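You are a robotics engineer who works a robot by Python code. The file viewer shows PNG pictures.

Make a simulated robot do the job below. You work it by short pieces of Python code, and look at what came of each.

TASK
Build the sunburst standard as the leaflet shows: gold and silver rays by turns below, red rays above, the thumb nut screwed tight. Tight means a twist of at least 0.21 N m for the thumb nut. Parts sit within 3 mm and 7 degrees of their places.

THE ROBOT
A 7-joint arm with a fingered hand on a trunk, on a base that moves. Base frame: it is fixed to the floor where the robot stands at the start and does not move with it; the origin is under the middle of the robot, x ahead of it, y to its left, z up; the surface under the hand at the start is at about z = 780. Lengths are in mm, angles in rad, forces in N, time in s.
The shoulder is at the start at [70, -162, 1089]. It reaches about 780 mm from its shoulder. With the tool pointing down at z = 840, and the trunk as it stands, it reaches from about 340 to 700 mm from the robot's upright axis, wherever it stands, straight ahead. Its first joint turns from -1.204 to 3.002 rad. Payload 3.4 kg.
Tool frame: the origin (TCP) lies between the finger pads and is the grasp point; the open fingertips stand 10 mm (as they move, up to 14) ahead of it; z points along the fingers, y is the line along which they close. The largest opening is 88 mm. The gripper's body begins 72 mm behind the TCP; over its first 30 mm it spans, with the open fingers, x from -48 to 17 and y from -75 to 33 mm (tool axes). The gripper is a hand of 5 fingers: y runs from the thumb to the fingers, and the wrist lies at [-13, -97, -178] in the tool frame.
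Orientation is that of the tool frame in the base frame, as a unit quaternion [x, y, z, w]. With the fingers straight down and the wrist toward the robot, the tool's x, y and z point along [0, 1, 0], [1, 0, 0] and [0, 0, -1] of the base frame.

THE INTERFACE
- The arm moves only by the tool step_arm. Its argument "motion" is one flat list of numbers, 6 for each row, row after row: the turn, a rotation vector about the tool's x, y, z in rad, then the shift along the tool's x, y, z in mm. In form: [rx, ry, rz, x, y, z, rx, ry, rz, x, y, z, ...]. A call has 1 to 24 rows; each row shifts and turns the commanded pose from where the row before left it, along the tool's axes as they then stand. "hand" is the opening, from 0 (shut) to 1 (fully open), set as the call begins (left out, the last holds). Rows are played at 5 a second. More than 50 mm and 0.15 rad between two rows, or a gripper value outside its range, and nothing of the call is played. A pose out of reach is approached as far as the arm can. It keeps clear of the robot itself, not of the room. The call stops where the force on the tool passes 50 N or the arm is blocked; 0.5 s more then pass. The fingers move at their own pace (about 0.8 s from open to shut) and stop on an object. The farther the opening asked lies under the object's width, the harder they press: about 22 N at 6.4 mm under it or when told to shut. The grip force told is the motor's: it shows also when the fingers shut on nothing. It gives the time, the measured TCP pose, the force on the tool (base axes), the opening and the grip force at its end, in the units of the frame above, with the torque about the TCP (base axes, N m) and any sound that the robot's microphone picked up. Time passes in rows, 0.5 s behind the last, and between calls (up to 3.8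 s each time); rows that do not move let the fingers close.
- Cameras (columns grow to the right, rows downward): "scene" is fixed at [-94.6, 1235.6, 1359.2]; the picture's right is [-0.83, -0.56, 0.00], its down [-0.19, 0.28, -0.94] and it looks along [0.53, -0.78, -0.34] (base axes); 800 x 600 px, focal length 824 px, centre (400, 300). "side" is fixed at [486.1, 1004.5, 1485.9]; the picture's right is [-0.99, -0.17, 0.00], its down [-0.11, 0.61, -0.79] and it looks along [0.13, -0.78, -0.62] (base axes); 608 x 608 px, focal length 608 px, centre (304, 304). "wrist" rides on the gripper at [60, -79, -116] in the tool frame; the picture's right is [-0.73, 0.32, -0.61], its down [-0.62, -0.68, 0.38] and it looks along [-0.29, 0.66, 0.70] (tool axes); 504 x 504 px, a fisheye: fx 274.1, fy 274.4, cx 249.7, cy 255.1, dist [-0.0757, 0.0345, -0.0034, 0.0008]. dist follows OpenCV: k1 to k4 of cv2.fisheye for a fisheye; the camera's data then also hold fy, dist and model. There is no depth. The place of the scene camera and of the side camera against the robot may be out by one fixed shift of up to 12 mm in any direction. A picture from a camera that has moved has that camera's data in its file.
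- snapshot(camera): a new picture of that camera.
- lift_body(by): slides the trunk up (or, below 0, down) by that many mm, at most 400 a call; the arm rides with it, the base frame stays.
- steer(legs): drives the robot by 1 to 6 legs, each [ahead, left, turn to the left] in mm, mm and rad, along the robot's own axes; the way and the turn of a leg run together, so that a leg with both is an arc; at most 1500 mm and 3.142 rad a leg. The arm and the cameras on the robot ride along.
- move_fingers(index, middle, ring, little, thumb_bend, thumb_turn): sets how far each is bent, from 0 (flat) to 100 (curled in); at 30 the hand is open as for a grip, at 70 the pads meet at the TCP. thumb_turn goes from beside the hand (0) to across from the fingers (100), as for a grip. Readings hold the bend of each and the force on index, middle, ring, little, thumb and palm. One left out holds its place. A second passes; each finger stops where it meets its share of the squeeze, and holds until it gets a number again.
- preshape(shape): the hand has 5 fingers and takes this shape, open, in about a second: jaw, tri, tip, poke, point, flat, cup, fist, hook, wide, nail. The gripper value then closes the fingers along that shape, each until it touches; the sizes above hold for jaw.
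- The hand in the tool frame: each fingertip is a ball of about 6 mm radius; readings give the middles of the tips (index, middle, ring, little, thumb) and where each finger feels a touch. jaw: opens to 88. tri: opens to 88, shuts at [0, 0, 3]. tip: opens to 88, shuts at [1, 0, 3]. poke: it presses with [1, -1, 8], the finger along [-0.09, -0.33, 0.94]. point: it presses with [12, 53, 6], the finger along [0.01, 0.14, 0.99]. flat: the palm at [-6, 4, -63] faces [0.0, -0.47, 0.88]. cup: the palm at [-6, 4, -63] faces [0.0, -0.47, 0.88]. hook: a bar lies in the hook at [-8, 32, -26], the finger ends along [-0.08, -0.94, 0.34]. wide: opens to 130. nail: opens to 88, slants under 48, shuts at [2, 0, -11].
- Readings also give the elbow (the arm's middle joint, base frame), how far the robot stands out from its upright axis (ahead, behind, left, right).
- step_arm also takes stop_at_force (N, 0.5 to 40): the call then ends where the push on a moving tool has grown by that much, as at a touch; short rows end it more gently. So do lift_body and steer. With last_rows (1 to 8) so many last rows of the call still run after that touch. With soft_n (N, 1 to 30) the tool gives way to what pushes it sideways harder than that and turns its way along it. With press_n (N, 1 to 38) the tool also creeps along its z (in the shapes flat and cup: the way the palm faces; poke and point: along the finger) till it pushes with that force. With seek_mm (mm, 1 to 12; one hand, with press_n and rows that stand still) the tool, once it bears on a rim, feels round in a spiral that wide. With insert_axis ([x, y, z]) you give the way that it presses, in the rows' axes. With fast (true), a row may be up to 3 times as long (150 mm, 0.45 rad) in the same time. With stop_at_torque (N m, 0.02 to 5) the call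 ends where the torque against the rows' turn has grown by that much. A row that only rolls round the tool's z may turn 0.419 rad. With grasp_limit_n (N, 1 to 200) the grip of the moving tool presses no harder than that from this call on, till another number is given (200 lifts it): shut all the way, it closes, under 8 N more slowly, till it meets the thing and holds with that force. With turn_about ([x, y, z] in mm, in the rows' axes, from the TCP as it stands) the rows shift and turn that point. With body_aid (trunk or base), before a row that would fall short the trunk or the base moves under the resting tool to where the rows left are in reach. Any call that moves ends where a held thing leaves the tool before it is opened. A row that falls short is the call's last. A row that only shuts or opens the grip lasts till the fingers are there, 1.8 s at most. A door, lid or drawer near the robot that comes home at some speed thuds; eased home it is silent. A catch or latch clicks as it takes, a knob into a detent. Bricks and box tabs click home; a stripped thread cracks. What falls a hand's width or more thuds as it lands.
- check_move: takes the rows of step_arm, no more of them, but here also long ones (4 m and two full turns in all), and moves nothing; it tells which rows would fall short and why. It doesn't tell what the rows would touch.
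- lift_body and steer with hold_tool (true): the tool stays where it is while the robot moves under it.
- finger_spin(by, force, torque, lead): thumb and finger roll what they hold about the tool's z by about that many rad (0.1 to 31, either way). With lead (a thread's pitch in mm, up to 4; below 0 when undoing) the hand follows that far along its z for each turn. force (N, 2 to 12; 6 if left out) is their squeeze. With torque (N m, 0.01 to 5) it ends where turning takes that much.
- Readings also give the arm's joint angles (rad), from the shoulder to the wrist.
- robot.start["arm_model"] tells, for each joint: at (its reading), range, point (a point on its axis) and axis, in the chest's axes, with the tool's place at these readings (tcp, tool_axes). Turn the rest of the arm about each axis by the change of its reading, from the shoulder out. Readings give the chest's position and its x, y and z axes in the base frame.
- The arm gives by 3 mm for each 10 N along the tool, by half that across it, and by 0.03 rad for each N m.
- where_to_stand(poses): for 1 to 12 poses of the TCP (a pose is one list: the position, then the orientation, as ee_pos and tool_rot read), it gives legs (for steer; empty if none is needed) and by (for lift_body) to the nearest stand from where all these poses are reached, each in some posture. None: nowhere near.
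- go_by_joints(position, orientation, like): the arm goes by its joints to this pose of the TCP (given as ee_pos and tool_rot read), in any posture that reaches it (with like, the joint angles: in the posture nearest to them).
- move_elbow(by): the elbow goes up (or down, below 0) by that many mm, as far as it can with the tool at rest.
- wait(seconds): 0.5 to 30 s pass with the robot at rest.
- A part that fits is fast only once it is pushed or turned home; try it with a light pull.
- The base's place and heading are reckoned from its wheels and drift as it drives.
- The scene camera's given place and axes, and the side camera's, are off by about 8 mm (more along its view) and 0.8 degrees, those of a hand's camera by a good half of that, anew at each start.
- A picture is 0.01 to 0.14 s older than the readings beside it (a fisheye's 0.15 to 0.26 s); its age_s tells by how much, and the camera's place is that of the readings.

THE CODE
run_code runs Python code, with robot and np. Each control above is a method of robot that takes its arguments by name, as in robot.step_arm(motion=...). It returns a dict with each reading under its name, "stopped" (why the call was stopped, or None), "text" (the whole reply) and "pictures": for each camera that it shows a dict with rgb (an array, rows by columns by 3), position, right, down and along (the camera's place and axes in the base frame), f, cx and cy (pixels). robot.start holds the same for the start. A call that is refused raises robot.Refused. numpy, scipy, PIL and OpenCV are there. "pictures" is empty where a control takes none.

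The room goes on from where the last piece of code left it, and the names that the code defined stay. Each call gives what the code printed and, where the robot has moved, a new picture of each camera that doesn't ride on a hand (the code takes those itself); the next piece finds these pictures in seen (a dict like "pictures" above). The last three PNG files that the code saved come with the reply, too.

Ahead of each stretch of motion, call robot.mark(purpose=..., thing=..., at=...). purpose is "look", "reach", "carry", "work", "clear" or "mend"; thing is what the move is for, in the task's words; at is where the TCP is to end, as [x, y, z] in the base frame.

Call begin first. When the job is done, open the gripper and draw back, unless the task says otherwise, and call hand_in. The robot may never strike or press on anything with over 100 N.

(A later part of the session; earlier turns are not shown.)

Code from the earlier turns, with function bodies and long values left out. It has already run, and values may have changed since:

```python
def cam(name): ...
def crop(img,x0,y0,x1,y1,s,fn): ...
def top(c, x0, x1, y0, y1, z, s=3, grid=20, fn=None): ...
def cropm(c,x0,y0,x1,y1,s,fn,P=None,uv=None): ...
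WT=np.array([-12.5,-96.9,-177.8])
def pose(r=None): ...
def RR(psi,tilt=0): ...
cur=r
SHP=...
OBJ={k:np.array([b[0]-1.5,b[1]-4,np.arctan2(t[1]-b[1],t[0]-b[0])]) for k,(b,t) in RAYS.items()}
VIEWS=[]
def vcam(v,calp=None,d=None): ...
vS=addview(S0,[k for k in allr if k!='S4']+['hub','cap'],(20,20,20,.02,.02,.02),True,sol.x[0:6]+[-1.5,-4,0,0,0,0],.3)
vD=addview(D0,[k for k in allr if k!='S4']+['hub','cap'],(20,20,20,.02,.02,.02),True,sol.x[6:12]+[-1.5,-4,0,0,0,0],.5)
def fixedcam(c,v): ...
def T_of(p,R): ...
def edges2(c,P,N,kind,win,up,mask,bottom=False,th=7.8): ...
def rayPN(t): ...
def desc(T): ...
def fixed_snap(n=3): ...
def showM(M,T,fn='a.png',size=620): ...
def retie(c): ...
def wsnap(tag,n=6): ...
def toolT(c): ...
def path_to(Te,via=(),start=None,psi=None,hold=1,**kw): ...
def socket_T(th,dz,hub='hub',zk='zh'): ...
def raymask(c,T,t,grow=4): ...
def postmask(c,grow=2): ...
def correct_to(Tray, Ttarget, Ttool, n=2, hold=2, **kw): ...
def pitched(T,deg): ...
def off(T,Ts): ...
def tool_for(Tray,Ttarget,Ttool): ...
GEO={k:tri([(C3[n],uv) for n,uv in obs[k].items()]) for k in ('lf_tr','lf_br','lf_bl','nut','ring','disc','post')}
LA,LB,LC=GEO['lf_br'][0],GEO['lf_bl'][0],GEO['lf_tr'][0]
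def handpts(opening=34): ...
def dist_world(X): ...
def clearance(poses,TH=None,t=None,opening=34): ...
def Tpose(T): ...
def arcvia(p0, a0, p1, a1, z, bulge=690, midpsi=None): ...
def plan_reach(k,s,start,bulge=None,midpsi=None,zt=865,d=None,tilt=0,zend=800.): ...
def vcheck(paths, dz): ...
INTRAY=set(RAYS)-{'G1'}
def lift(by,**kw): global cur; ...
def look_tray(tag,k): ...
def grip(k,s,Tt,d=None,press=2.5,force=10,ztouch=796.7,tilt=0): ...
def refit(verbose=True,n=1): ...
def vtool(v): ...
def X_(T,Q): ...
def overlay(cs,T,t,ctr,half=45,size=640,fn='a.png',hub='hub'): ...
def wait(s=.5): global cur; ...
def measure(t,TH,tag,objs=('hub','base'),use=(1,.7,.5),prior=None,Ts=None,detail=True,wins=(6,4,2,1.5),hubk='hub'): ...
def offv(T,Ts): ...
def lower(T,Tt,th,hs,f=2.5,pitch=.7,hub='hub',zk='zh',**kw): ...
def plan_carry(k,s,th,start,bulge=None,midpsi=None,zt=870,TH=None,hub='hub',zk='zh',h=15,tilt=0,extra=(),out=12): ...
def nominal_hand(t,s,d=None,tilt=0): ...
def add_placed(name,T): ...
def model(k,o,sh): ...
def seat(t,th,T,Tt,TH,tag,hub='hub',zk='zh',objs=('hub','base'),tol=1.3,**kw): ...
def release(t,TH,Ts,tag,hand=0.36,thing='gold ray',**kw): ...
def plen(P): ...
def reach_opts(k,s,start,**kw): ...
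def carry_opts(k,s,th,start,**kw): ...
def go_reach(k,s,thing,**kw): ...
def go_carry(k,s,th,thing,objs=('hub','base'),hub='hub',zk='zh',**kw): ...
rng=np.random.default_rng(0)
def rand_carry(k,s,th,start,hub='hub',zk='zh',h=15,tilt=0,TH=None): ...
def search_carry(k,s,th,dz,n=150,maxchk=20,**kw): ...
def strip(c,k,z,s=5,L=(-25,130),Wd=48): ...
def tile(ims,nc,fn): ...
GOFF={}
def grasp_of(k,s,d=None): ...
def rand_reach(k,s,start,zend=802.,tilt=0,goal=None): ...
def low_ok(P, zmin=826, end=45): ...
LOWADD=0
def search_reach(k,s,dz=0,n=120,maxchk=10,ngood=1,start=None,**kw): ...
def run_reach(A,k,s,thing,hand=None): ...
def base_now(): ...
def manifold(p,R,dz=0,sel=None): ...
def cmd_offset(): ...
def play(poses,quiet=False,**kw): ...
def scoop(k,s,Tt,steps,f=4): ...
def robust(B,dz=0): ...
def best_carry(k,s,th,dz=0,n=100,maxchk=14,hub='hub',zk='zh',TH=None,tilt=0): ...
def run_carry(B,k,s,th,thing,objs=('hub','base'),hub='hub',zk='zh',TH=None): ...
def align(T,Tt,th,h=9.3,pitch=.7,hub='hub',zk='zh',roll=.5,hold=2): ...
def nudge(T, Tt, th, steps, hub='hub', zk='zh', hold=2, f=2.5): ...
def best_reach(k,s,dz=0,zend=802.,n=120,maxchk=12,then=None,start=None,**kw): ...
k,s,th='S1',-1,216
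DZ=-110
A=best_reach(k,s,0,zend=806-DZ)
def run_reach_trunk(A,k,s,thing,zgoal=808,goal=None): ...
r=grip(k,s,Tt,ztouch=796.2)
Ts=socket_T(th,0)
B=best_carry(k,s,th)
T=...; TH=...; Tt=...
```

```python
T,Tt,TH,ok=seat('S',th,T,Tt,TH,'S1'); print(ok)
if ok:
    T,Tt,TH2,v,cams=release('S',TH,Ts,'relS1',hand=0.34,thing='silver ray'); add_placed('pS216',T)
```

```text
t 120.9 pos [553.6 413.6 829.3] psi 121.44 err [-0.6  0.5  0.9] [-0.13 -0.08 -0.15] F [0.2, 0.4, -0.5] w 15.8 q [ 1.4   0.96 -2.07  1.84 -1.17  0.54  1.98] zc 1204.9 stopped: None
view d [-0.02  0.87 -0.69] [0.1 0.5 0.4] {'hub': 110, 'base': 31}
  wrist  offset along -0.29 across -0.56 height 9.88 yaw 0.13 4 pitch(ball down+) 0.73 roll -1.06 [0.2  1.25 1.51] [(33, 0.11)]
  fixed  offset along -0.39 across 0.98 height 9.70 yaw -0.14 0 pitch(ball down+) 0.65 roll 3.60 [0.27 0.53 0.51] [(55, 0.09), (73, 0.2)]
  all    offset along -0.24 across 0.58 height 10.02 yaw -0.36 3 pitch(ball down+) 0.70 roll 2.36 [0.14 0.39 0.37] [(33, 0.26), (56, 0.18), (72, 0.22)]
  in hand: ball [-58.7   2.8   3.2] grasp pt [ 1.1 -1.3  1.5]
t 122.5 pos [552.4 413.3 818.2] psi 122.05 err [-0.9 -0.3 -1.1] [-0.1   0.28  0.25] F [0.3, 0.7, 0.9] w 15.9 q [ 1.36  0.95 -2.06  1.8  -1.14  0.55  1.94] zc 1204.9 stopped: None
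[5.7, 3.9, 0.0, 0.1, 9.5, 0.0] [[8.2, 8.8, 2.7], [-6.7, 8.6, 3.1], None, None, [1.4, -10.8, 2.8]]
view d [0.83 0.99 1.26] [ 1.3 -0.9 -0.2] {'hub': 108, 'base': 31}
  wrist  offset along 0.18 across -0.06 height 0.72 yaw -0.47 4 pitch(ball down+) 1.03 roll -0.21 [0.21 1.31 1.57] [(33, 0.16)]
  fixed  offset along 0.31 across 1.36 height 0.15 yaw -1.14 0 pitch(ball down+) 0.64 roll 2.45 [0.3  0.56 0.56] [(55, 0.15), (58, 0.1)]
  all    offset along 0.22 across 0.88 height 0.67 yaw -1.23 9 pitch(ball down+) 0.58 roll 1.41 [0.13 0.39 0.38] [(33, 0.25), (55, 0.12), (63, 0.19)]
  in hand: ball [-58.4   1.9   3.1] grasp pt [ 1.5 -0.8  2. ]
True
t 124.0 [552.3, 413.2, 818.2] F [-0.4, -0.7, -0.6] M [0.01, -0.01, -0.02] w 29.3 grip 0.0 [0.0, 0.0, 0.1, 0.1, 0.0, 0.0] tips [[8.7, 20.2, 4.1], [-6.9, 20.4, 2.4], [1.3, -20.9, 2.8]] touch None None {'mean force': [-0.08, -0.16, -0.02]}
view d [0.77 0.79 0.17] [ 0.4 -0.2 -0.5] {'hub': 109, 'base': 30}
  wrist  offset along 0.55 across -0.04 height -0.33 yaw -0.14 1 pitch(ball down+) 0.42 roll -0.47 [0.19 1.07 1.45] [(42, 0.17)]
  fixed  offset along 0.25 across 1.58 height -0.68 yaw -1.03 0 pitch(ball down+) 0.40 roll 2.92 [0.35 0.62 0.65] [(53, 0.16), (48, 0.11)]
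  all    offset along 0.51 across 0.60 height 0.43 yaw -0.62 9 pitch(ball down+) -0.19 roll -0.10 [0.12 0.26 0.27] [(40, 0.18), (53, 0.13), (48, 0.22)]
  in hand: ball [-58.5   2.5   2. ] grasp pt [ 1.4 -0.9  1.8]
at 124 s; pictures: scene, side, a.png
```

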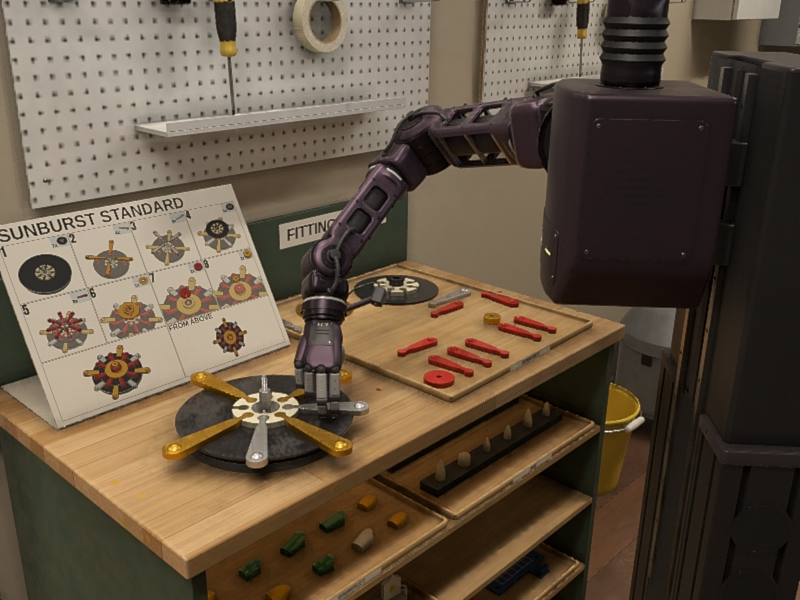

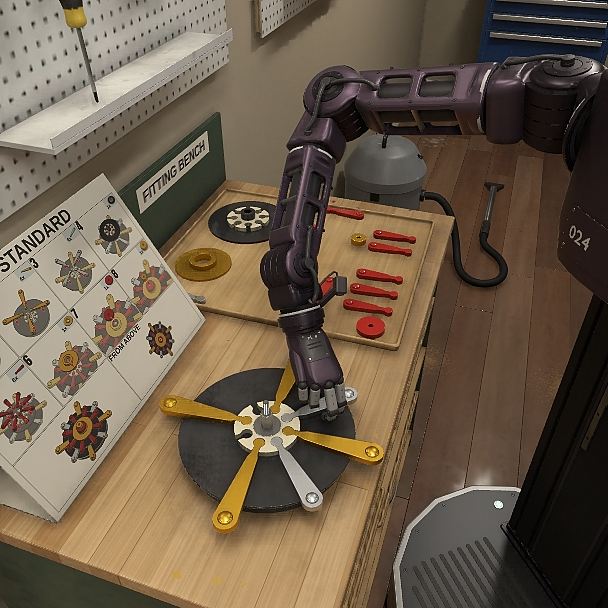

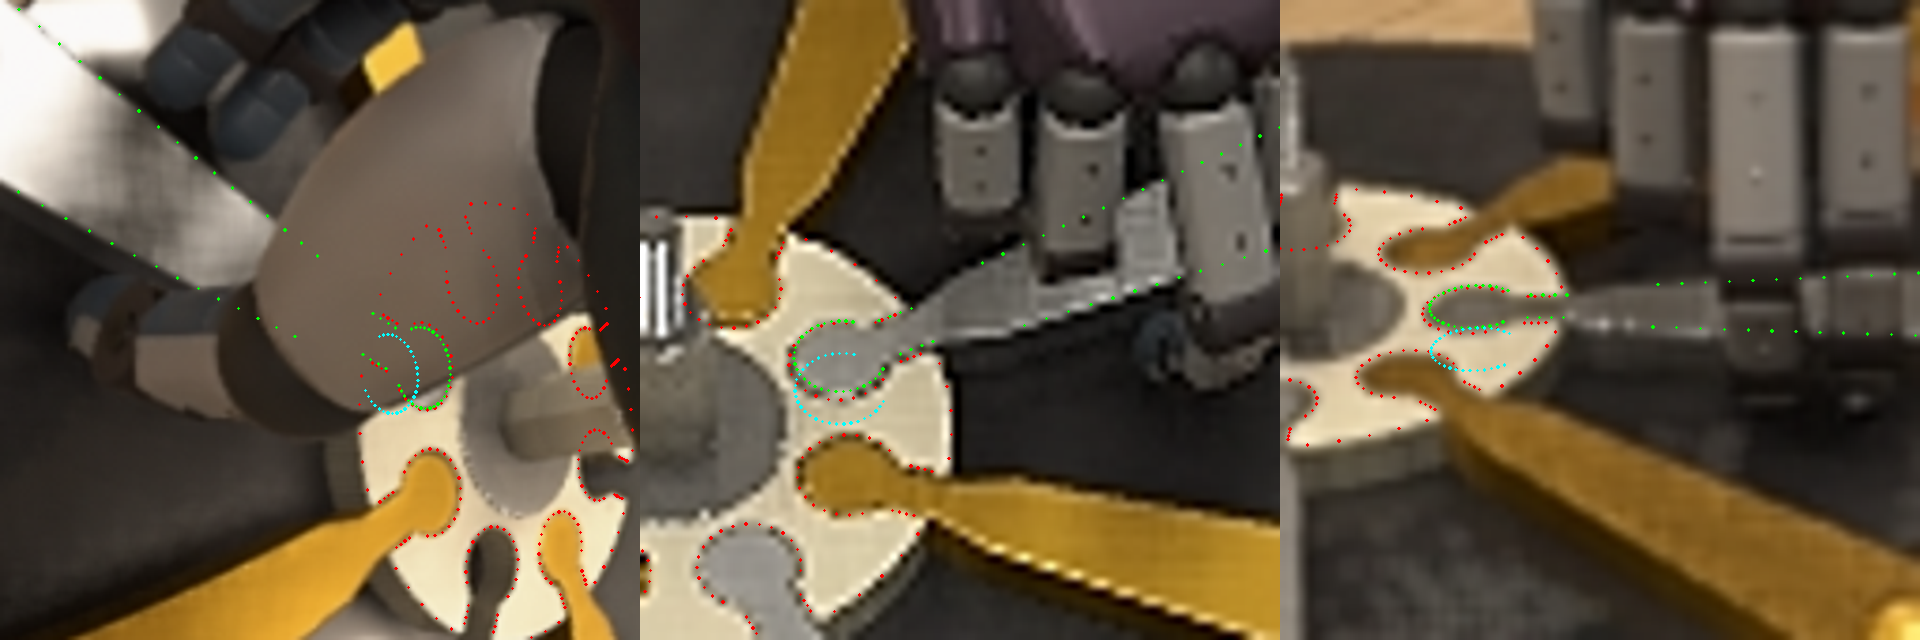

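```python
k,s,th='S2',1,306; GOFF['S2']=-1.0
A=best_reach(k,s,0,zend=805)
if A:
    g,a=grasp_of(k,s); st_=(np.r_[g,797.],RR(a))
    for sc2,par2,B in carry_opts(k,s,th,st_)[:3]: print('   carry',par2,round(sc2,1),vcheck([A,[st_]+B],0)[:90])
    v,Tt=run_reach(A,k,s,'silver ray')
```

```text
reach 0 24.8 [[552.0, 413.0, 867.0, 122.0], [597.0, 152.0, 859.0, 73.0], [664.0, -138.0, 857.0, -5.0]] 35 
   carry (None, None, 870) 23.6 
   carry (690, None, 870) 24.7 
   carry (690, 45, 870) 24.7 row 22, 23, 24 (row 22: joint 1, 2 at its end (1 is at the shoulder); short by 18.0 mm and
19 {'post': 35, 'leaflet': 176, 'wall': 178, 'disc': 24}
t 130.4 pos [ 662.3 -137.3  807.3] psi -5.19 err [-1.8  1.1  2.3] [-0.01 -0.16  0.01] F [-0.5, 0.3, 0.1] w 29.3 q [ 0.84  1.63 -2.1   1.09  0.96  0.3   1.19] zc 1203.0 stopped: None
elbow [436.1, -34.3, 1190.1] [[7.6, 20.5, 3.6], [-6.9, 20.4, 2.4], [1.3, -20.9, 2.8]]
view d [-1.2  -1.24 -0.55] [-1.5 -2.   1.3] {'S2': 61, 'R7': 76, 'R8': 57}
[ 661.4 -138.6  807. ] [ 664.1 -138.4] -5.2
at 130 s; pictures: scene, side, a.png
```

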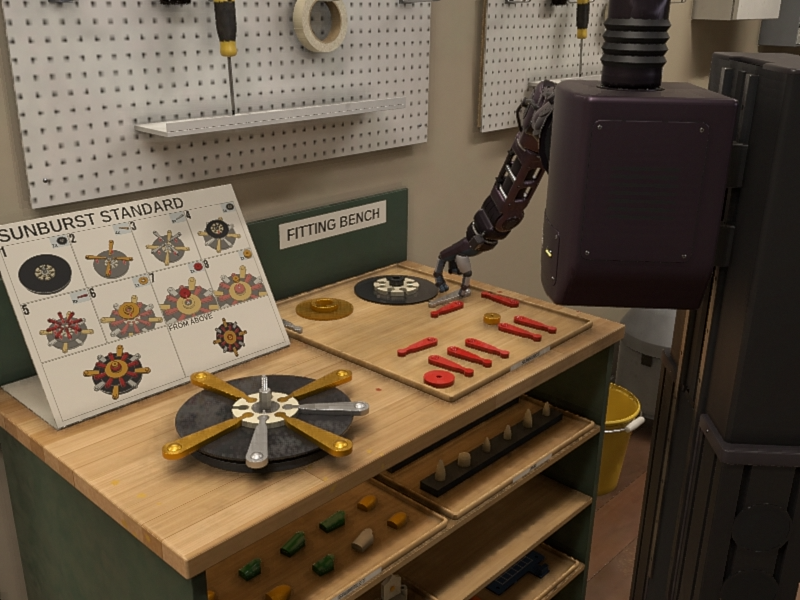

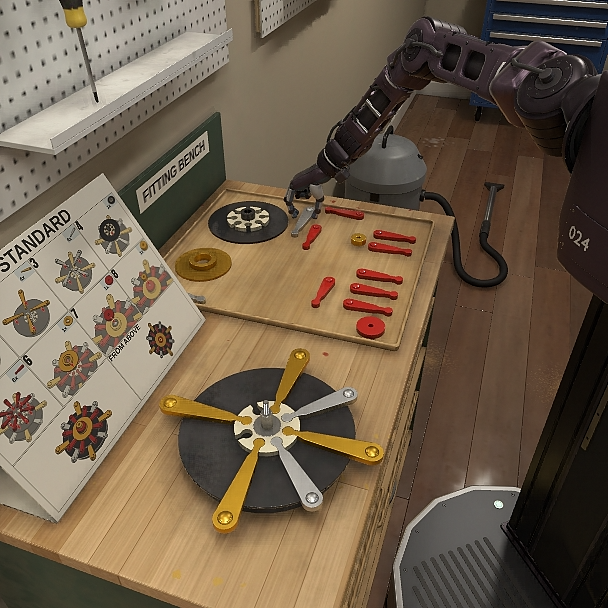

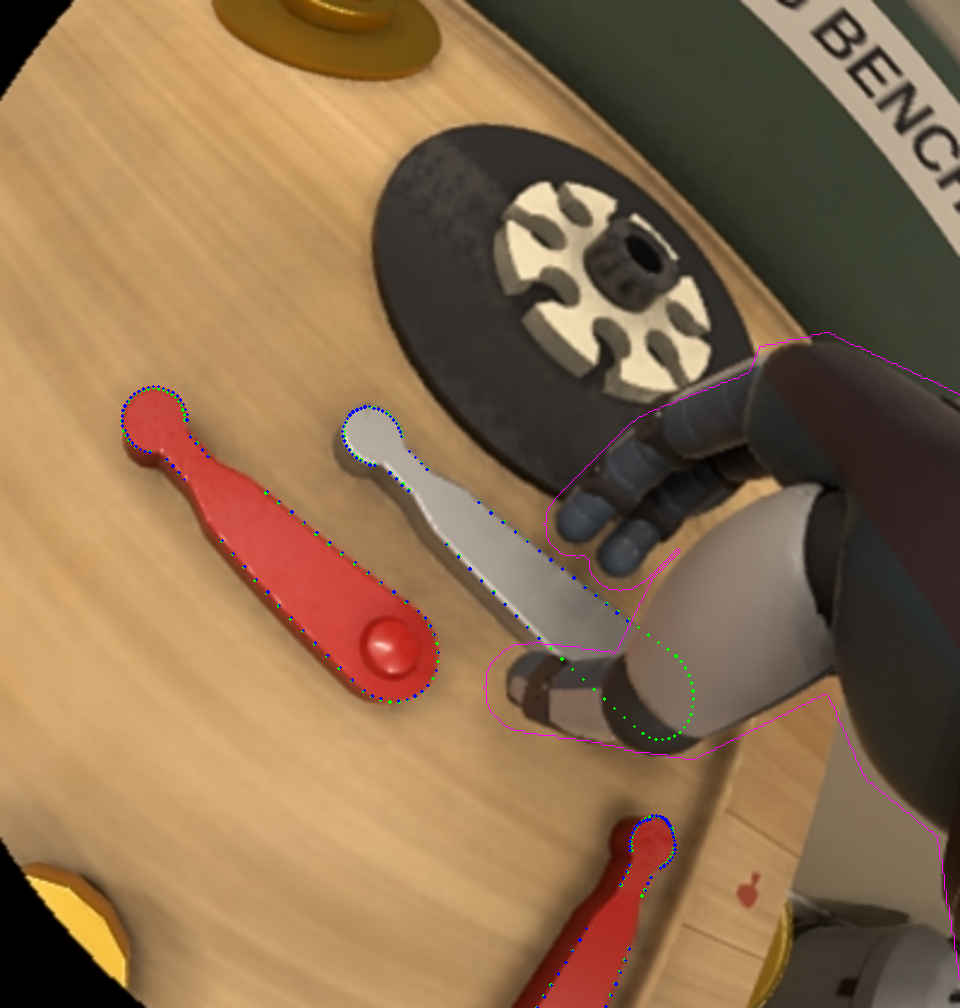

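```python
r=grip(k,s,Tt,ztouch=796.0)
assert 12<r['width']<24 and r['finger forces'][4]>6
Ts=socket_T(th,0); B=best_carry(k,s,th)
if B: T,Tt,TH,v,cams=run_carry(B,k,s,th,'silver ray')
```

```text
t 131.7 [665.2, -138.6, 795.2] F [-0.1, 0.3, 1.2] M [-0.03, 0.02, 0.0] w 29.4 grip 0.0 [0.1, 0.4, 0.0, 0.0, 1.2, 0.0] tips [[7.6, 20.5, 3.6], [-6.9, 20.4, 2.4], [1.3, -20.4, 1.6]] touch [None, [-10.5, 20.2, 10.3], None, None, [3.8, -23.8, 10.3]] None {'mean force': [0.15, -0.16, 1.26]}
t 133.1 [665.0, -138.7, 795.3] F [0.5, -1.0, 1.0] M [-0.03, -0.01, 0.0] w 14.6 grip 10.4 [6.6, 4.4, 0.1, 0.0, 10.4, 0.0] tips [[6.8, 11.3, 4.2], [-8.0, 11.8, 2.9], [-0.7, -16.3, 2.7]] touch [[6.8, 7.6, 3.4], [-8.6, 7.8, 3.7], None, None, [-0.9, -12.1, 3.4]] None {'mean force': [-0.65, 0.46, 3.45]}
carry 0 23.6 (None, None, 870) 14 
t 137.7 pos [681.7 394.5 833.2] psi 38.41 err [ 0.6  1.3 -1.1] [0.05 0.1  0.08] F [-0.2, 0.2, 0.0] w 13.9 q [ 0.92  1.05 -1.4   1.86  0.6  -0.83  0.97] zc 1202.2 stopped: None
[5.6, 4.8, 0.0, 0.1, 10.3, 0.0] [[7.7, 6.9, 3.1], [-7.2, 8.1, 3.2], None, None, [-0.2, -12.4, 3.1]] elbow [537.6, 90.4, 1097.1]
view d [ 0.24  0.2  -0.66] [ 2.   0.8 -0. ] {'hub': 182, 'base': 47}
  wrist  offset along 0.49 across 0.96 height 13.80 yaw -0.06  pitch(ball down+) 1.16 roll -0.91 [0.17 0.79 1.21] [(48, 0.11)]
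  fixed  offset along 0.45 across -0.23 height 15.39 yaw 1.34  pitch(ball down+) 0.10 roll -2.82 [0.71 0.25 0.6 ] [(52, 0.09), (56, 0.2)]
  all    offset along 0.61 across -0.05 height 15.35 yaw 0.91  pitch(ball down+) -0.25 roll -1.97 [0.11 0.15 0.21] [(48, 0.18), (52, 0.11), (56, 0.3)]
  in hand: ball [58.5 -0.5  1. ] grasp pt [-1.5 -2.3  1. ]
at 138 s; pictures: scene, side, a.png
```

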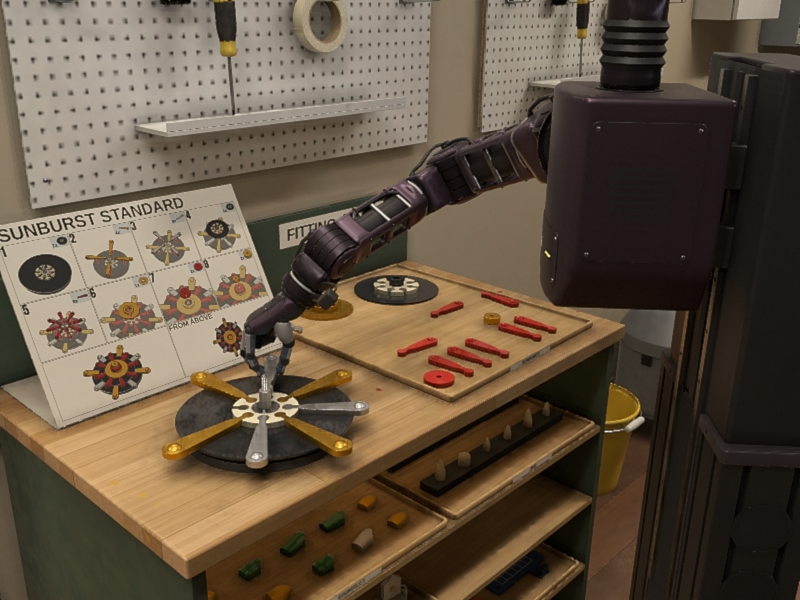

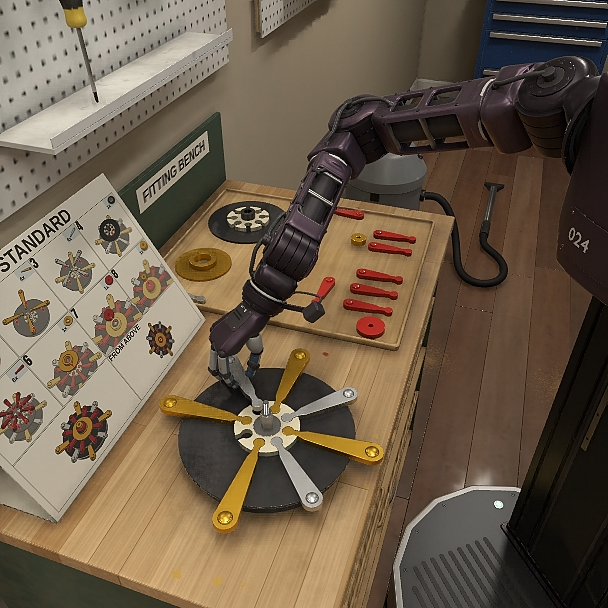

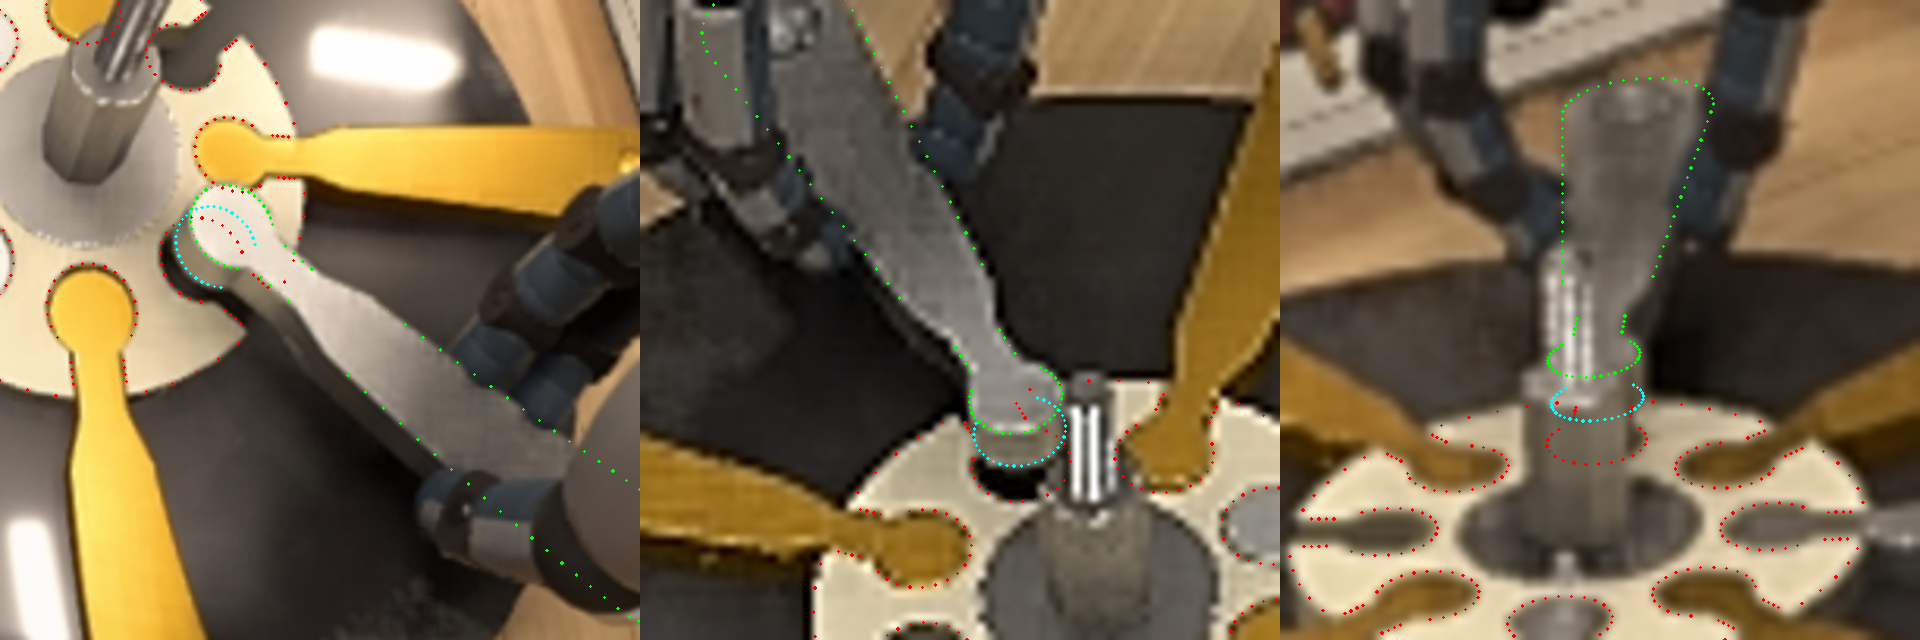

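```python
T,Tt,TH,ok=seat('S',th,T,Tt,TH,'S2'); print(ok)
if ok:
    T,Tt,TH2,v,cams=release('S',TH,Ts,'relS2',hand=0.34,thing='silver ray'); add_placed('pS306',T)
```

```text
t 139.0 pos [680.2 395.6 827.6] psi 37.39 err [-0.4  1.2 -0.6] [-0.16  0.38 -0.13] F [-0.8, -0.4, 0.3] w 13.6 q [ 0.89  1.04 -1.4   1.87  0.54 -0.85  1.01] zc 1202.2 stopped: None
view d [-0.45 -0.85 -0.41] [ 1.5  0.6 -0.1] {'hub': 187, 'base': 44}
  wrist  offset along -0.72 across 0.35 height 7.39 yaw -1.15  pitch(ball down+) 2.21 roll -0.82 [0.17 0.79 1.19] [(48, 0.12)]
  fixed  offset along -1.44 across -0.40 height 9.88 yaw 0.05  pitch(ball down+) 0.28 roll -2.48 [0.75 0.28 0.67] [(51, 0.14), (53, 0.22)]
  all    offset along -0.63 across -0.63 height 8.87 yaw 0.04  pitch(ball down+) 0.60 roll -1.56 [0.11 0.17 0.24] [(48, 0.15), (51, 0.14), (52, 0.2)]
  in hand: ball [58.4 -0.4  1.3] grasp pt [-1.6 -2.   1.3]
t 140.6 pos [680.6 395.3 818.1] psi 37.44 err [-0.5 -0.1 -0.7] [-0.24 -0.13  0.08] F [-0.1, 0.1, 0.3] w 12.6 q [ 0.88  1.02 -1.4   1.84  0.51 -0.84  1.02] zc 1202.2 stopped: None
[5.0, 5.1, 0.0, 0.0, 10.2, 0.1] [[8.0, 7.6, 2.6], [-7.0, 8.5, 3.0], None, None, [-0.2, -12.4, 2.9]]
view d [ 0.41 -0.68  0.31] [ 2.3 -1.1  0.1] {'hub': 187, 'base': 42}
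  wrist  offset along 0.26 across 0.52 height -1.09 yaw -0.85  pitch(ball down+) 1.83 roll -0.27 [0.15 0.8  1.23] [(48, 0.13)]
  fixed  offset along -0.20 across 0.85 height 2.31 yaw -0.59  pitch(ball down+) -0.33 roll 0.22 [0.91 0.37 0.93] [(44, 0.19), (36, 0.16)]
  all    offset along 0.20 across -0.31 height 1.06 yaw -0.09  pitch(ball down+) 0.12 roll 4.64 [0.14 0.17 0.32] [(47, 0.16), (42, 0.17), (28, 0.17)]
  in hand: ball [58.5 -1.2 -0.3] grasp pt [-1.5 -3.   1. ]
True
t 142.2 [680.8, 395.1, 818.3] F [0.6, -0.6, -0.2] M [0.01, 0.0, 0.0] w 28.7 grip 0.1 [0.0, 0.0, 0.0, 0.1, 0.0, 0.1] tips [[7.9, 21.3, 3.3], [-7.2, 21.4, 3.2], [-0.4, -22.1, 3.2]] touch None None {'mean force': [-0.07, 0.15, -0.34]}
view d [ 0.42 -0.58 -0.03] [ 1.9 -0.4  0. ] {'hub': 187, 'base': 40}
  wrist  offset along 0.38 across 1.00 height -1.82 yaw -1.59  pitch(ball down+) 2.51 roll 1.53 [0.17 0.69 1.13] [(58, 0.15)]
  fixed  offset along -1.35 across -0.29 height -1.56 yaw -0.05  pitch(ball down+) 1.49 roll 1.23 [0.93 0.48 1.15] [(60, 0.15), (56, 0.2)]
  all    offset along -0.54 across -0.25 height 0.05 yaw -0.15  pitch(ball down+) 0.41 roll 0.39 [0.18 0.26 0.41] [(57, 0.27), (52, 0.23), (56, 0.19)]
  in hand: ball [59.4 -1.2  0.5] grasp pt [-0.5 -2.9  1.5]
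at 142 s; pictures: scene, side, a.png
```

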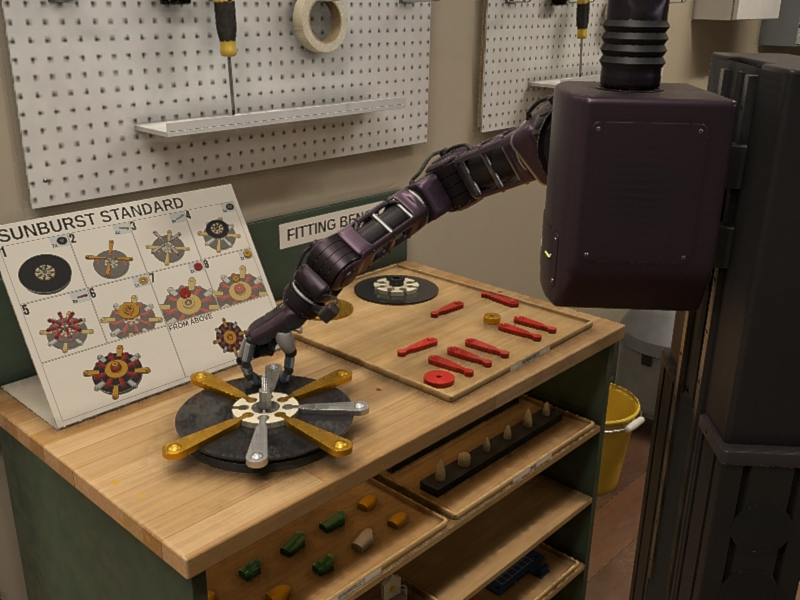

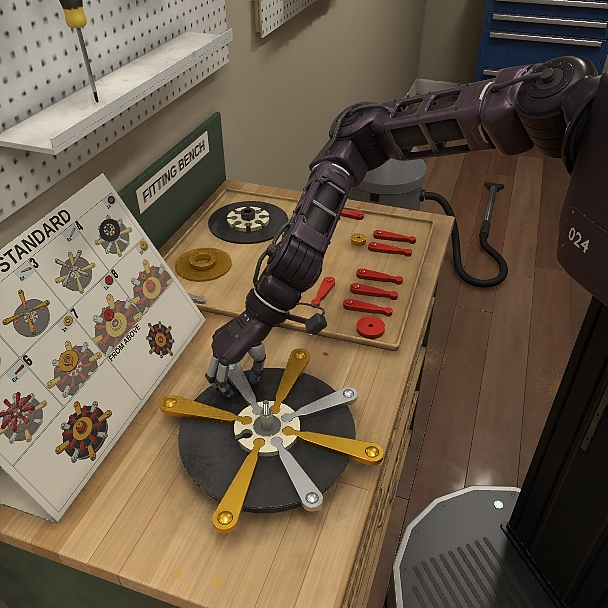

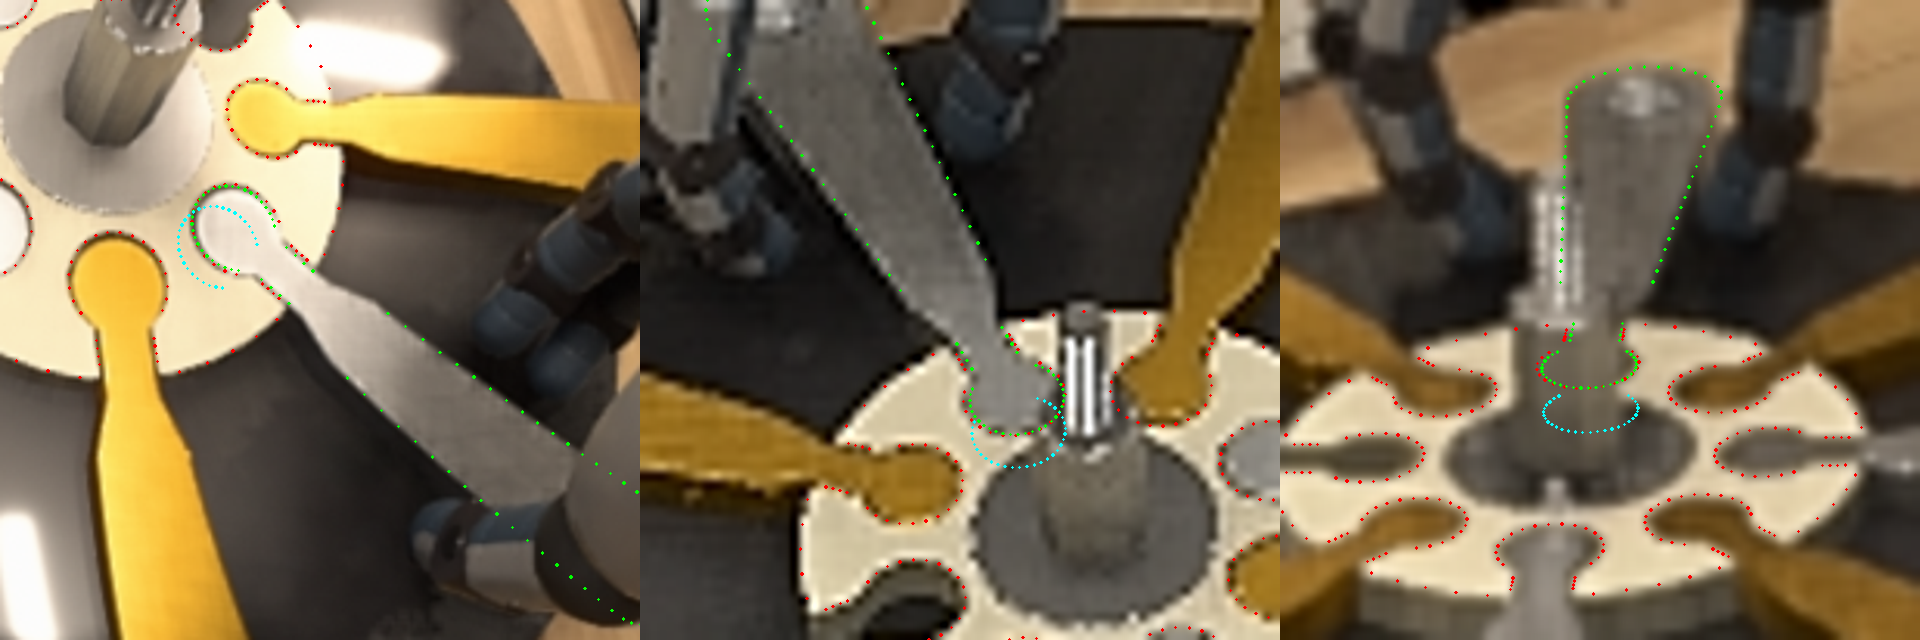

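```python
names=['best_reach','run_reach','run_reach_trunk','grip','scoop','best_carry','run_carry','seat','nudge','measure','release','play','still','path_to','check','vcheck','robust','clearance','low_ok','look_tray','model','dist_world','inner_ok','fit6','grasp_of','_grasp_of','nominal_hand','socket_T','lift']
Dn,Sn=fixed_snap()
crop(Dn['rgb'],0,0,608,608,2,'a.png'); crop(Sn['rgb'],0,0,800,600,1.6,'b.png')
print({k:np.round(v,2) for k,v in OBJ.items()}); print(SHP); print(GEO)
```

```text
{'G1': array([595.12, 185.71,  -0.16]), 'G2': array([570.85,  37.51,  -0.16]), 'G3': array([596.02, -19.93,  -1.7 ]), 'G4': array([547.25, -12.84,   2.93]), 'S1': array([720.51,  97.85,  -2.91]), 'S2': array([675.71, -79.43,  -1.75]), 'S3': array([ 408.42, -149.25,   -0.16]), 'S4': array([807.97, 172.66,  -0.17]), 'R1': array([468.02, 156.07,  -0.16]), 'R2': array([459.85, 106.78,  -0.16]), 'R3': array([451.71,  57.5 ,  -0.17]), 'R4': array([435.75, -41.82,  -0.16]), 'R5': array([427.65, -91.25,  -0.16]), 'R6': array([600.15, 152.04,  -1.81]), 'R7': array([644.67, -34.9 ,  -1.73]), 'R8': array([ 616.77, -189.53,    2.95]), 'hub': array([626.66, 466.08,  -0.16]), 'cap': array([496.63, 203.59,   0.  ]), 'base': array([626.43, 466.16,  -0.47]), 'pG261': array([621.58, 434.81,  -1.73]), 'pG351': array([657.18, 460.5 ,  -0.14]), 'pG171': array([596.36, 470.47,   2.98]), 'pG81': array([630.92, 495.91,   1.41]), 'pS126': array([608.77, 490.65,   2.21]), 'pS216': array([601.48, 447.16,  -2.53]), 'pS306': array([644.28, 441.25,  -0.95])}
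{'rb': 7.5659685526083535, 'wn': 3.993732214212319, 'w26': 7.295672696652442, 'LG': 118.65651419466354, 'rG': 15.372102526678779, 'LS': 100.37651834395518, 'rS': 13.352531455121829, 'LR': 71.91184254014277, 'rR': 11.510973601975977, 'Rs': 30.98936300440558, 'rs': 8.18427563440127, 'ws': 4.6988130546994755, 'Ro': 46.08407848520134, 'Rb': 123.36233119403443, 'zt': 794.2974207875973, 'th': 8.0, 'zh': 816.332862892868, 'zb': 807.6625118569908, 'Rcap': 24.87935547468542, 'zcap': 794.3960030696608}
{'lf_tr': (array([ 933.74170852,  191.51278091, 1046.28441045]), [array([-0.3, -0.1]), array([ 0.2, -0.4]), array([-0.3,  0.2])]), 'lf_br': (array([788.71172021, 218.41697474, 786.56947396]), [array([-0.1, -0.6]), array([-0.4, -0.1]), array([-0.5,  0.5])]), 'lf_bl': (array([864.40074264, 630.92862781, 784.8129355 ]), [array([-0.5,  0.2]), array([ 0.4, -0.5])]), 'nut': (array([539.24735204, -67.27302815, 802.80103139]), [array([0., 0.]), array([ 0.2, -0.4]), array([0.3, 0.2])]), 'ring': (array([836.084732  ,  58.05006204, 804.2094761 ]), [array([-0.1,  0.5]), array([ 0.1, -0.4]), array([ 0. , -0.1])]), 'disc': (array([ 782.98473056, -115.92160021,  816.26741642]), [array([-0.4, -0.2]), array([0.3, 0.1]), array([0.1, 0.2])]), 'post': (array([626.93913098, 462.88279846, 863.32970079]), [array([ 0.4, -0.3]), array([-0.3,  0.4])])}
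at 142 s; pictures: a.png, b.png
```

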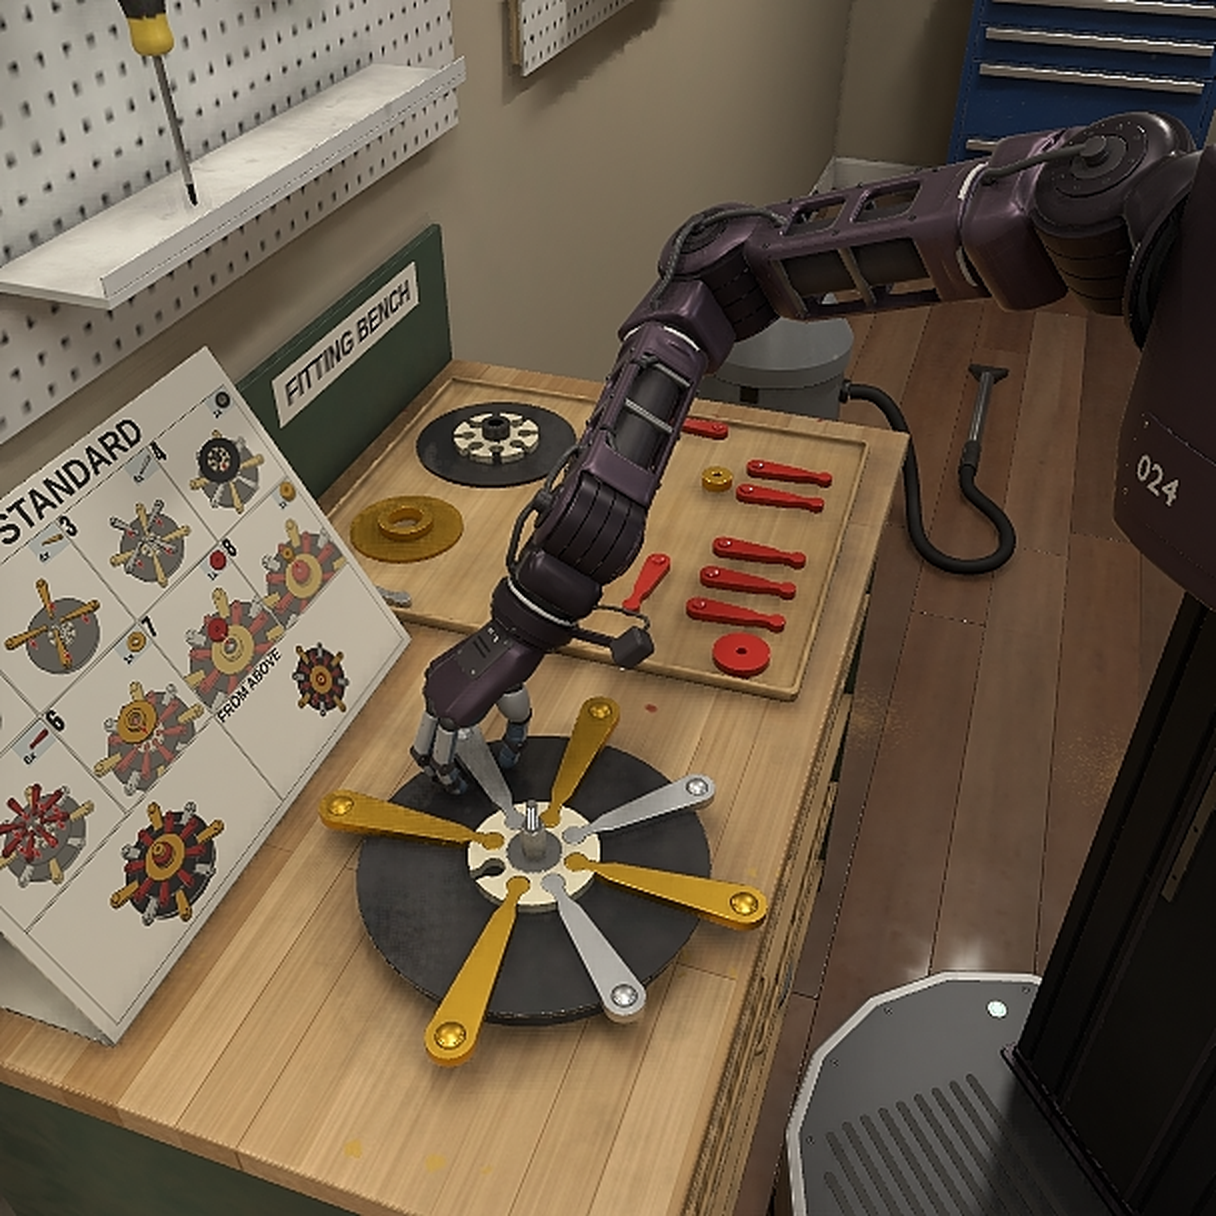

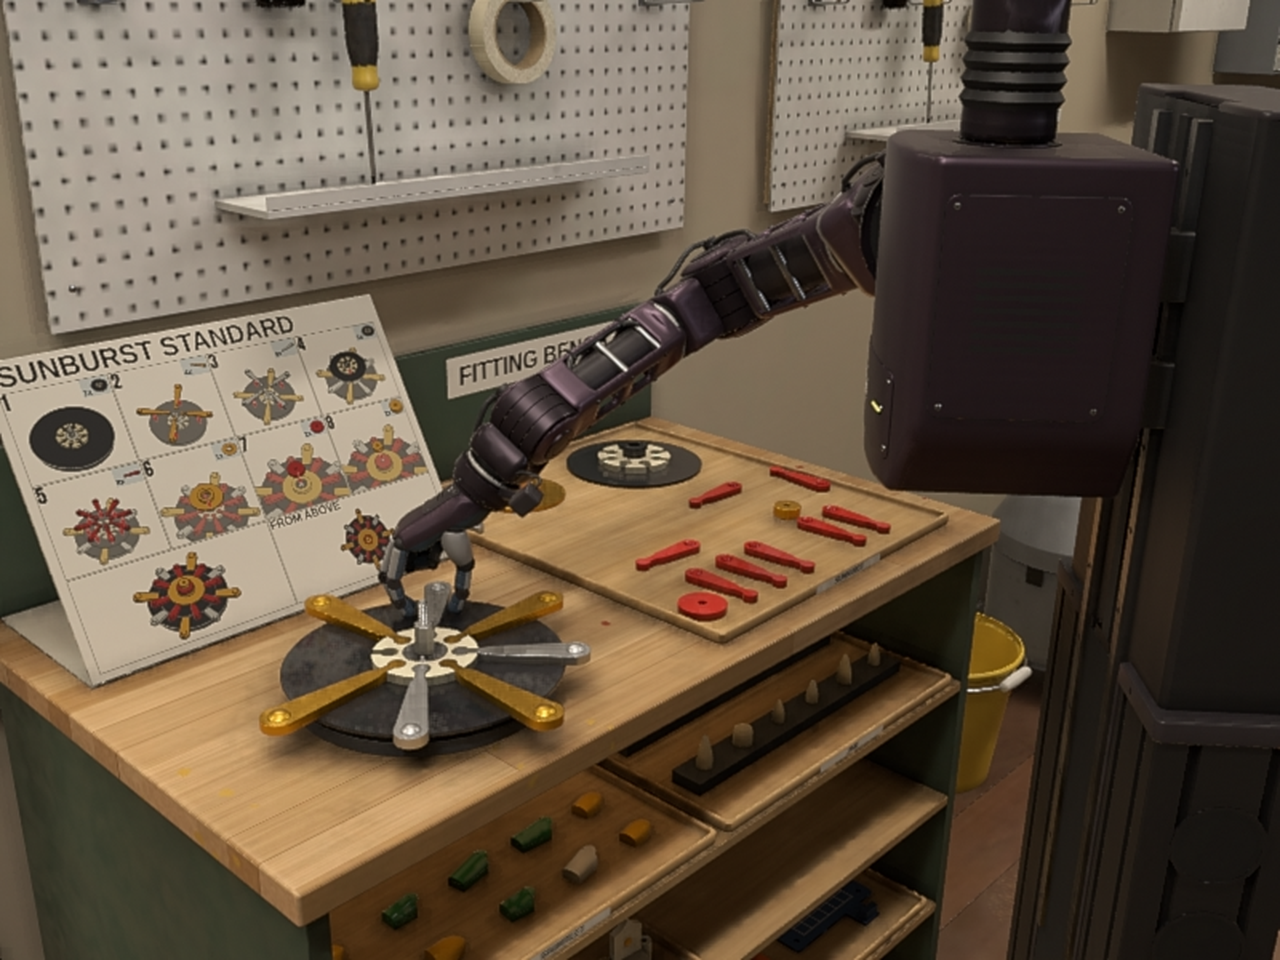

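```python
print([(i,v['c'].get('tag'),'S4' in v['objs']) for i,v in enumerate(VIEWS) if 'S4' in v['objs']])
vs=[v for v in VIEWS if 'S4' in v['objs']]
tile([top(vcam(v),700,940,20,240,794,s=3) for v in vs[-4:]],2,'a.png')
print(cur['text'])
```

```text
[(2, 'start', True), (3, 'stand', True), (4, 'overG1', True), (5, 'atG1', True), (6, 'liftG1', True), (7, 'touchG1', True), (8, 'gripG1', True), (27, 'atG2', True), (42, 'atS1', True)]
time: 142.2
ee_pos: [680.8, 395.1, 818.3]
tool_rot: [0.443, 0.896, -0.001, 0.014]
contact_force: [0.6, -0.6, -0.2]
mean force: [-0.07, 0.15, -0.34]
moment: [0.01, 0.0, 0.0]
width: 28.7
finger_force: 0.1
shape: tri
bend: [56.0, 56.0, 95.0, 97.0, 58.0, 100.0]
finger forces: [0.0, 0.0, 0.0, 0.1, 0.0, 0.1]
fingertips: [[7.9, 21.3, 3.3], [-7.2, 21.4, 3.2], [-21.5, -4.8, -46.6], [-31.0, -5.9, -53.0], [-0.4, -22.1, 3.2]]
joint angles: [0.876, 1.026, -1.4, 1.845, 0.506, -0.845, 1.021]
elbow: [532.3, 93.4, 1092.4]
joints allow a turn about the tool's z of: [0.698, -0.524]
trunk travel left (down, up): [-690.0, 250.0]
robot x, y, heading: [146.9, 346.0, 0.513]
stands out: [544.0, 261.0, 261.0, 481.0]
chest position: [147.3, 346.6, 1202.2]
chest axes: [[0.8715, 0.4905, -0.0005], [-0.4905, 0.8715, 0.002], [0.0014, -0.0014, 1.0]]
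at 142 s; pictures: a.png
```

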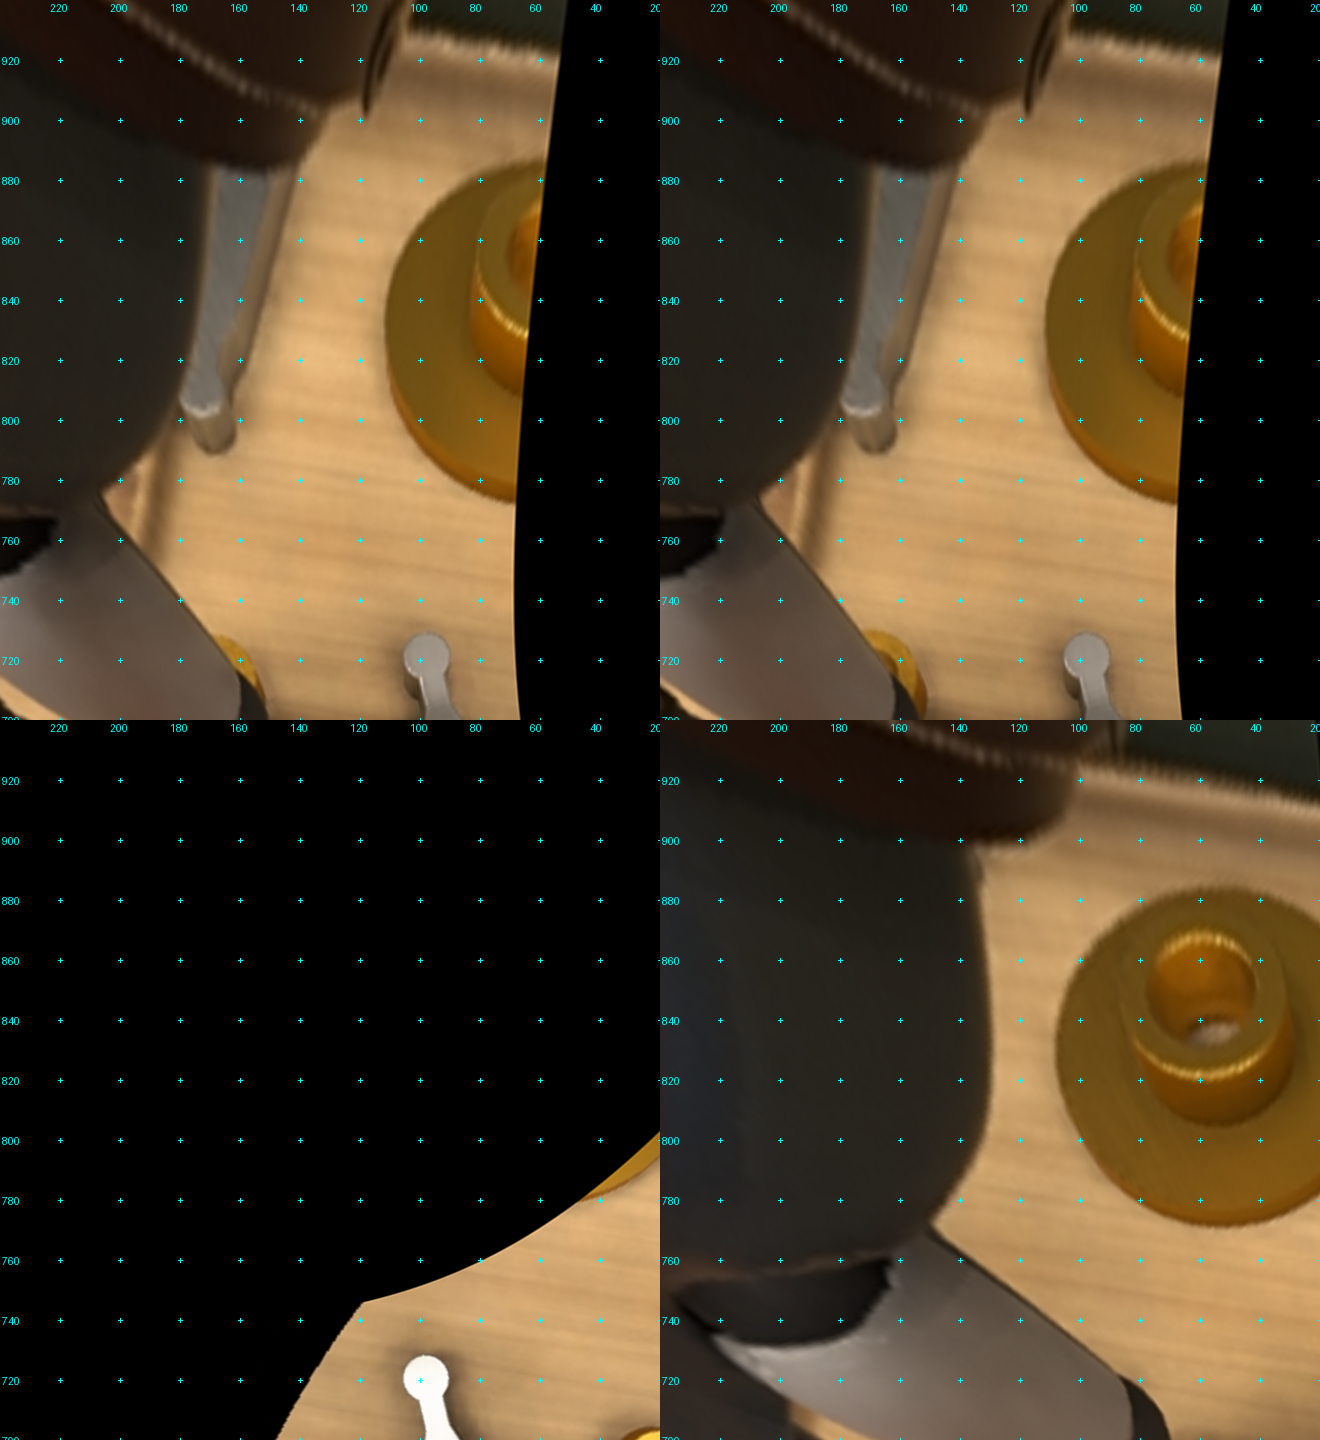

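```python
tile([top(vcam(VIEWS[i]),700,940,20,240,794,s=3) for i in (2,3,4,5)],2,'a.png')
cD=fixedcam(Dn,vD); cS=fixedcam(Sn,vS)
tile([top(cD,700,940,20,240,794,s=3),top(cS,700,940,20,240,794,s=3)],2,'b.png')
print(LA,LB,LC,WT,LOWADD,INTRAY)
```

```text
[788.71172021 218.41697474 786.56947396] [864.40074264 630.92862781 784.8129355 ] [ 933.74170852  191.51278091 1046.28441045] [ -12.5  -96.9 -177.8] 0 {'R4', 'R7', 'R3', 'R5', 'R8', 'R2', 'R1', 'S4', 'R6'}
at 142 s; pictures: a.png, b.png
```

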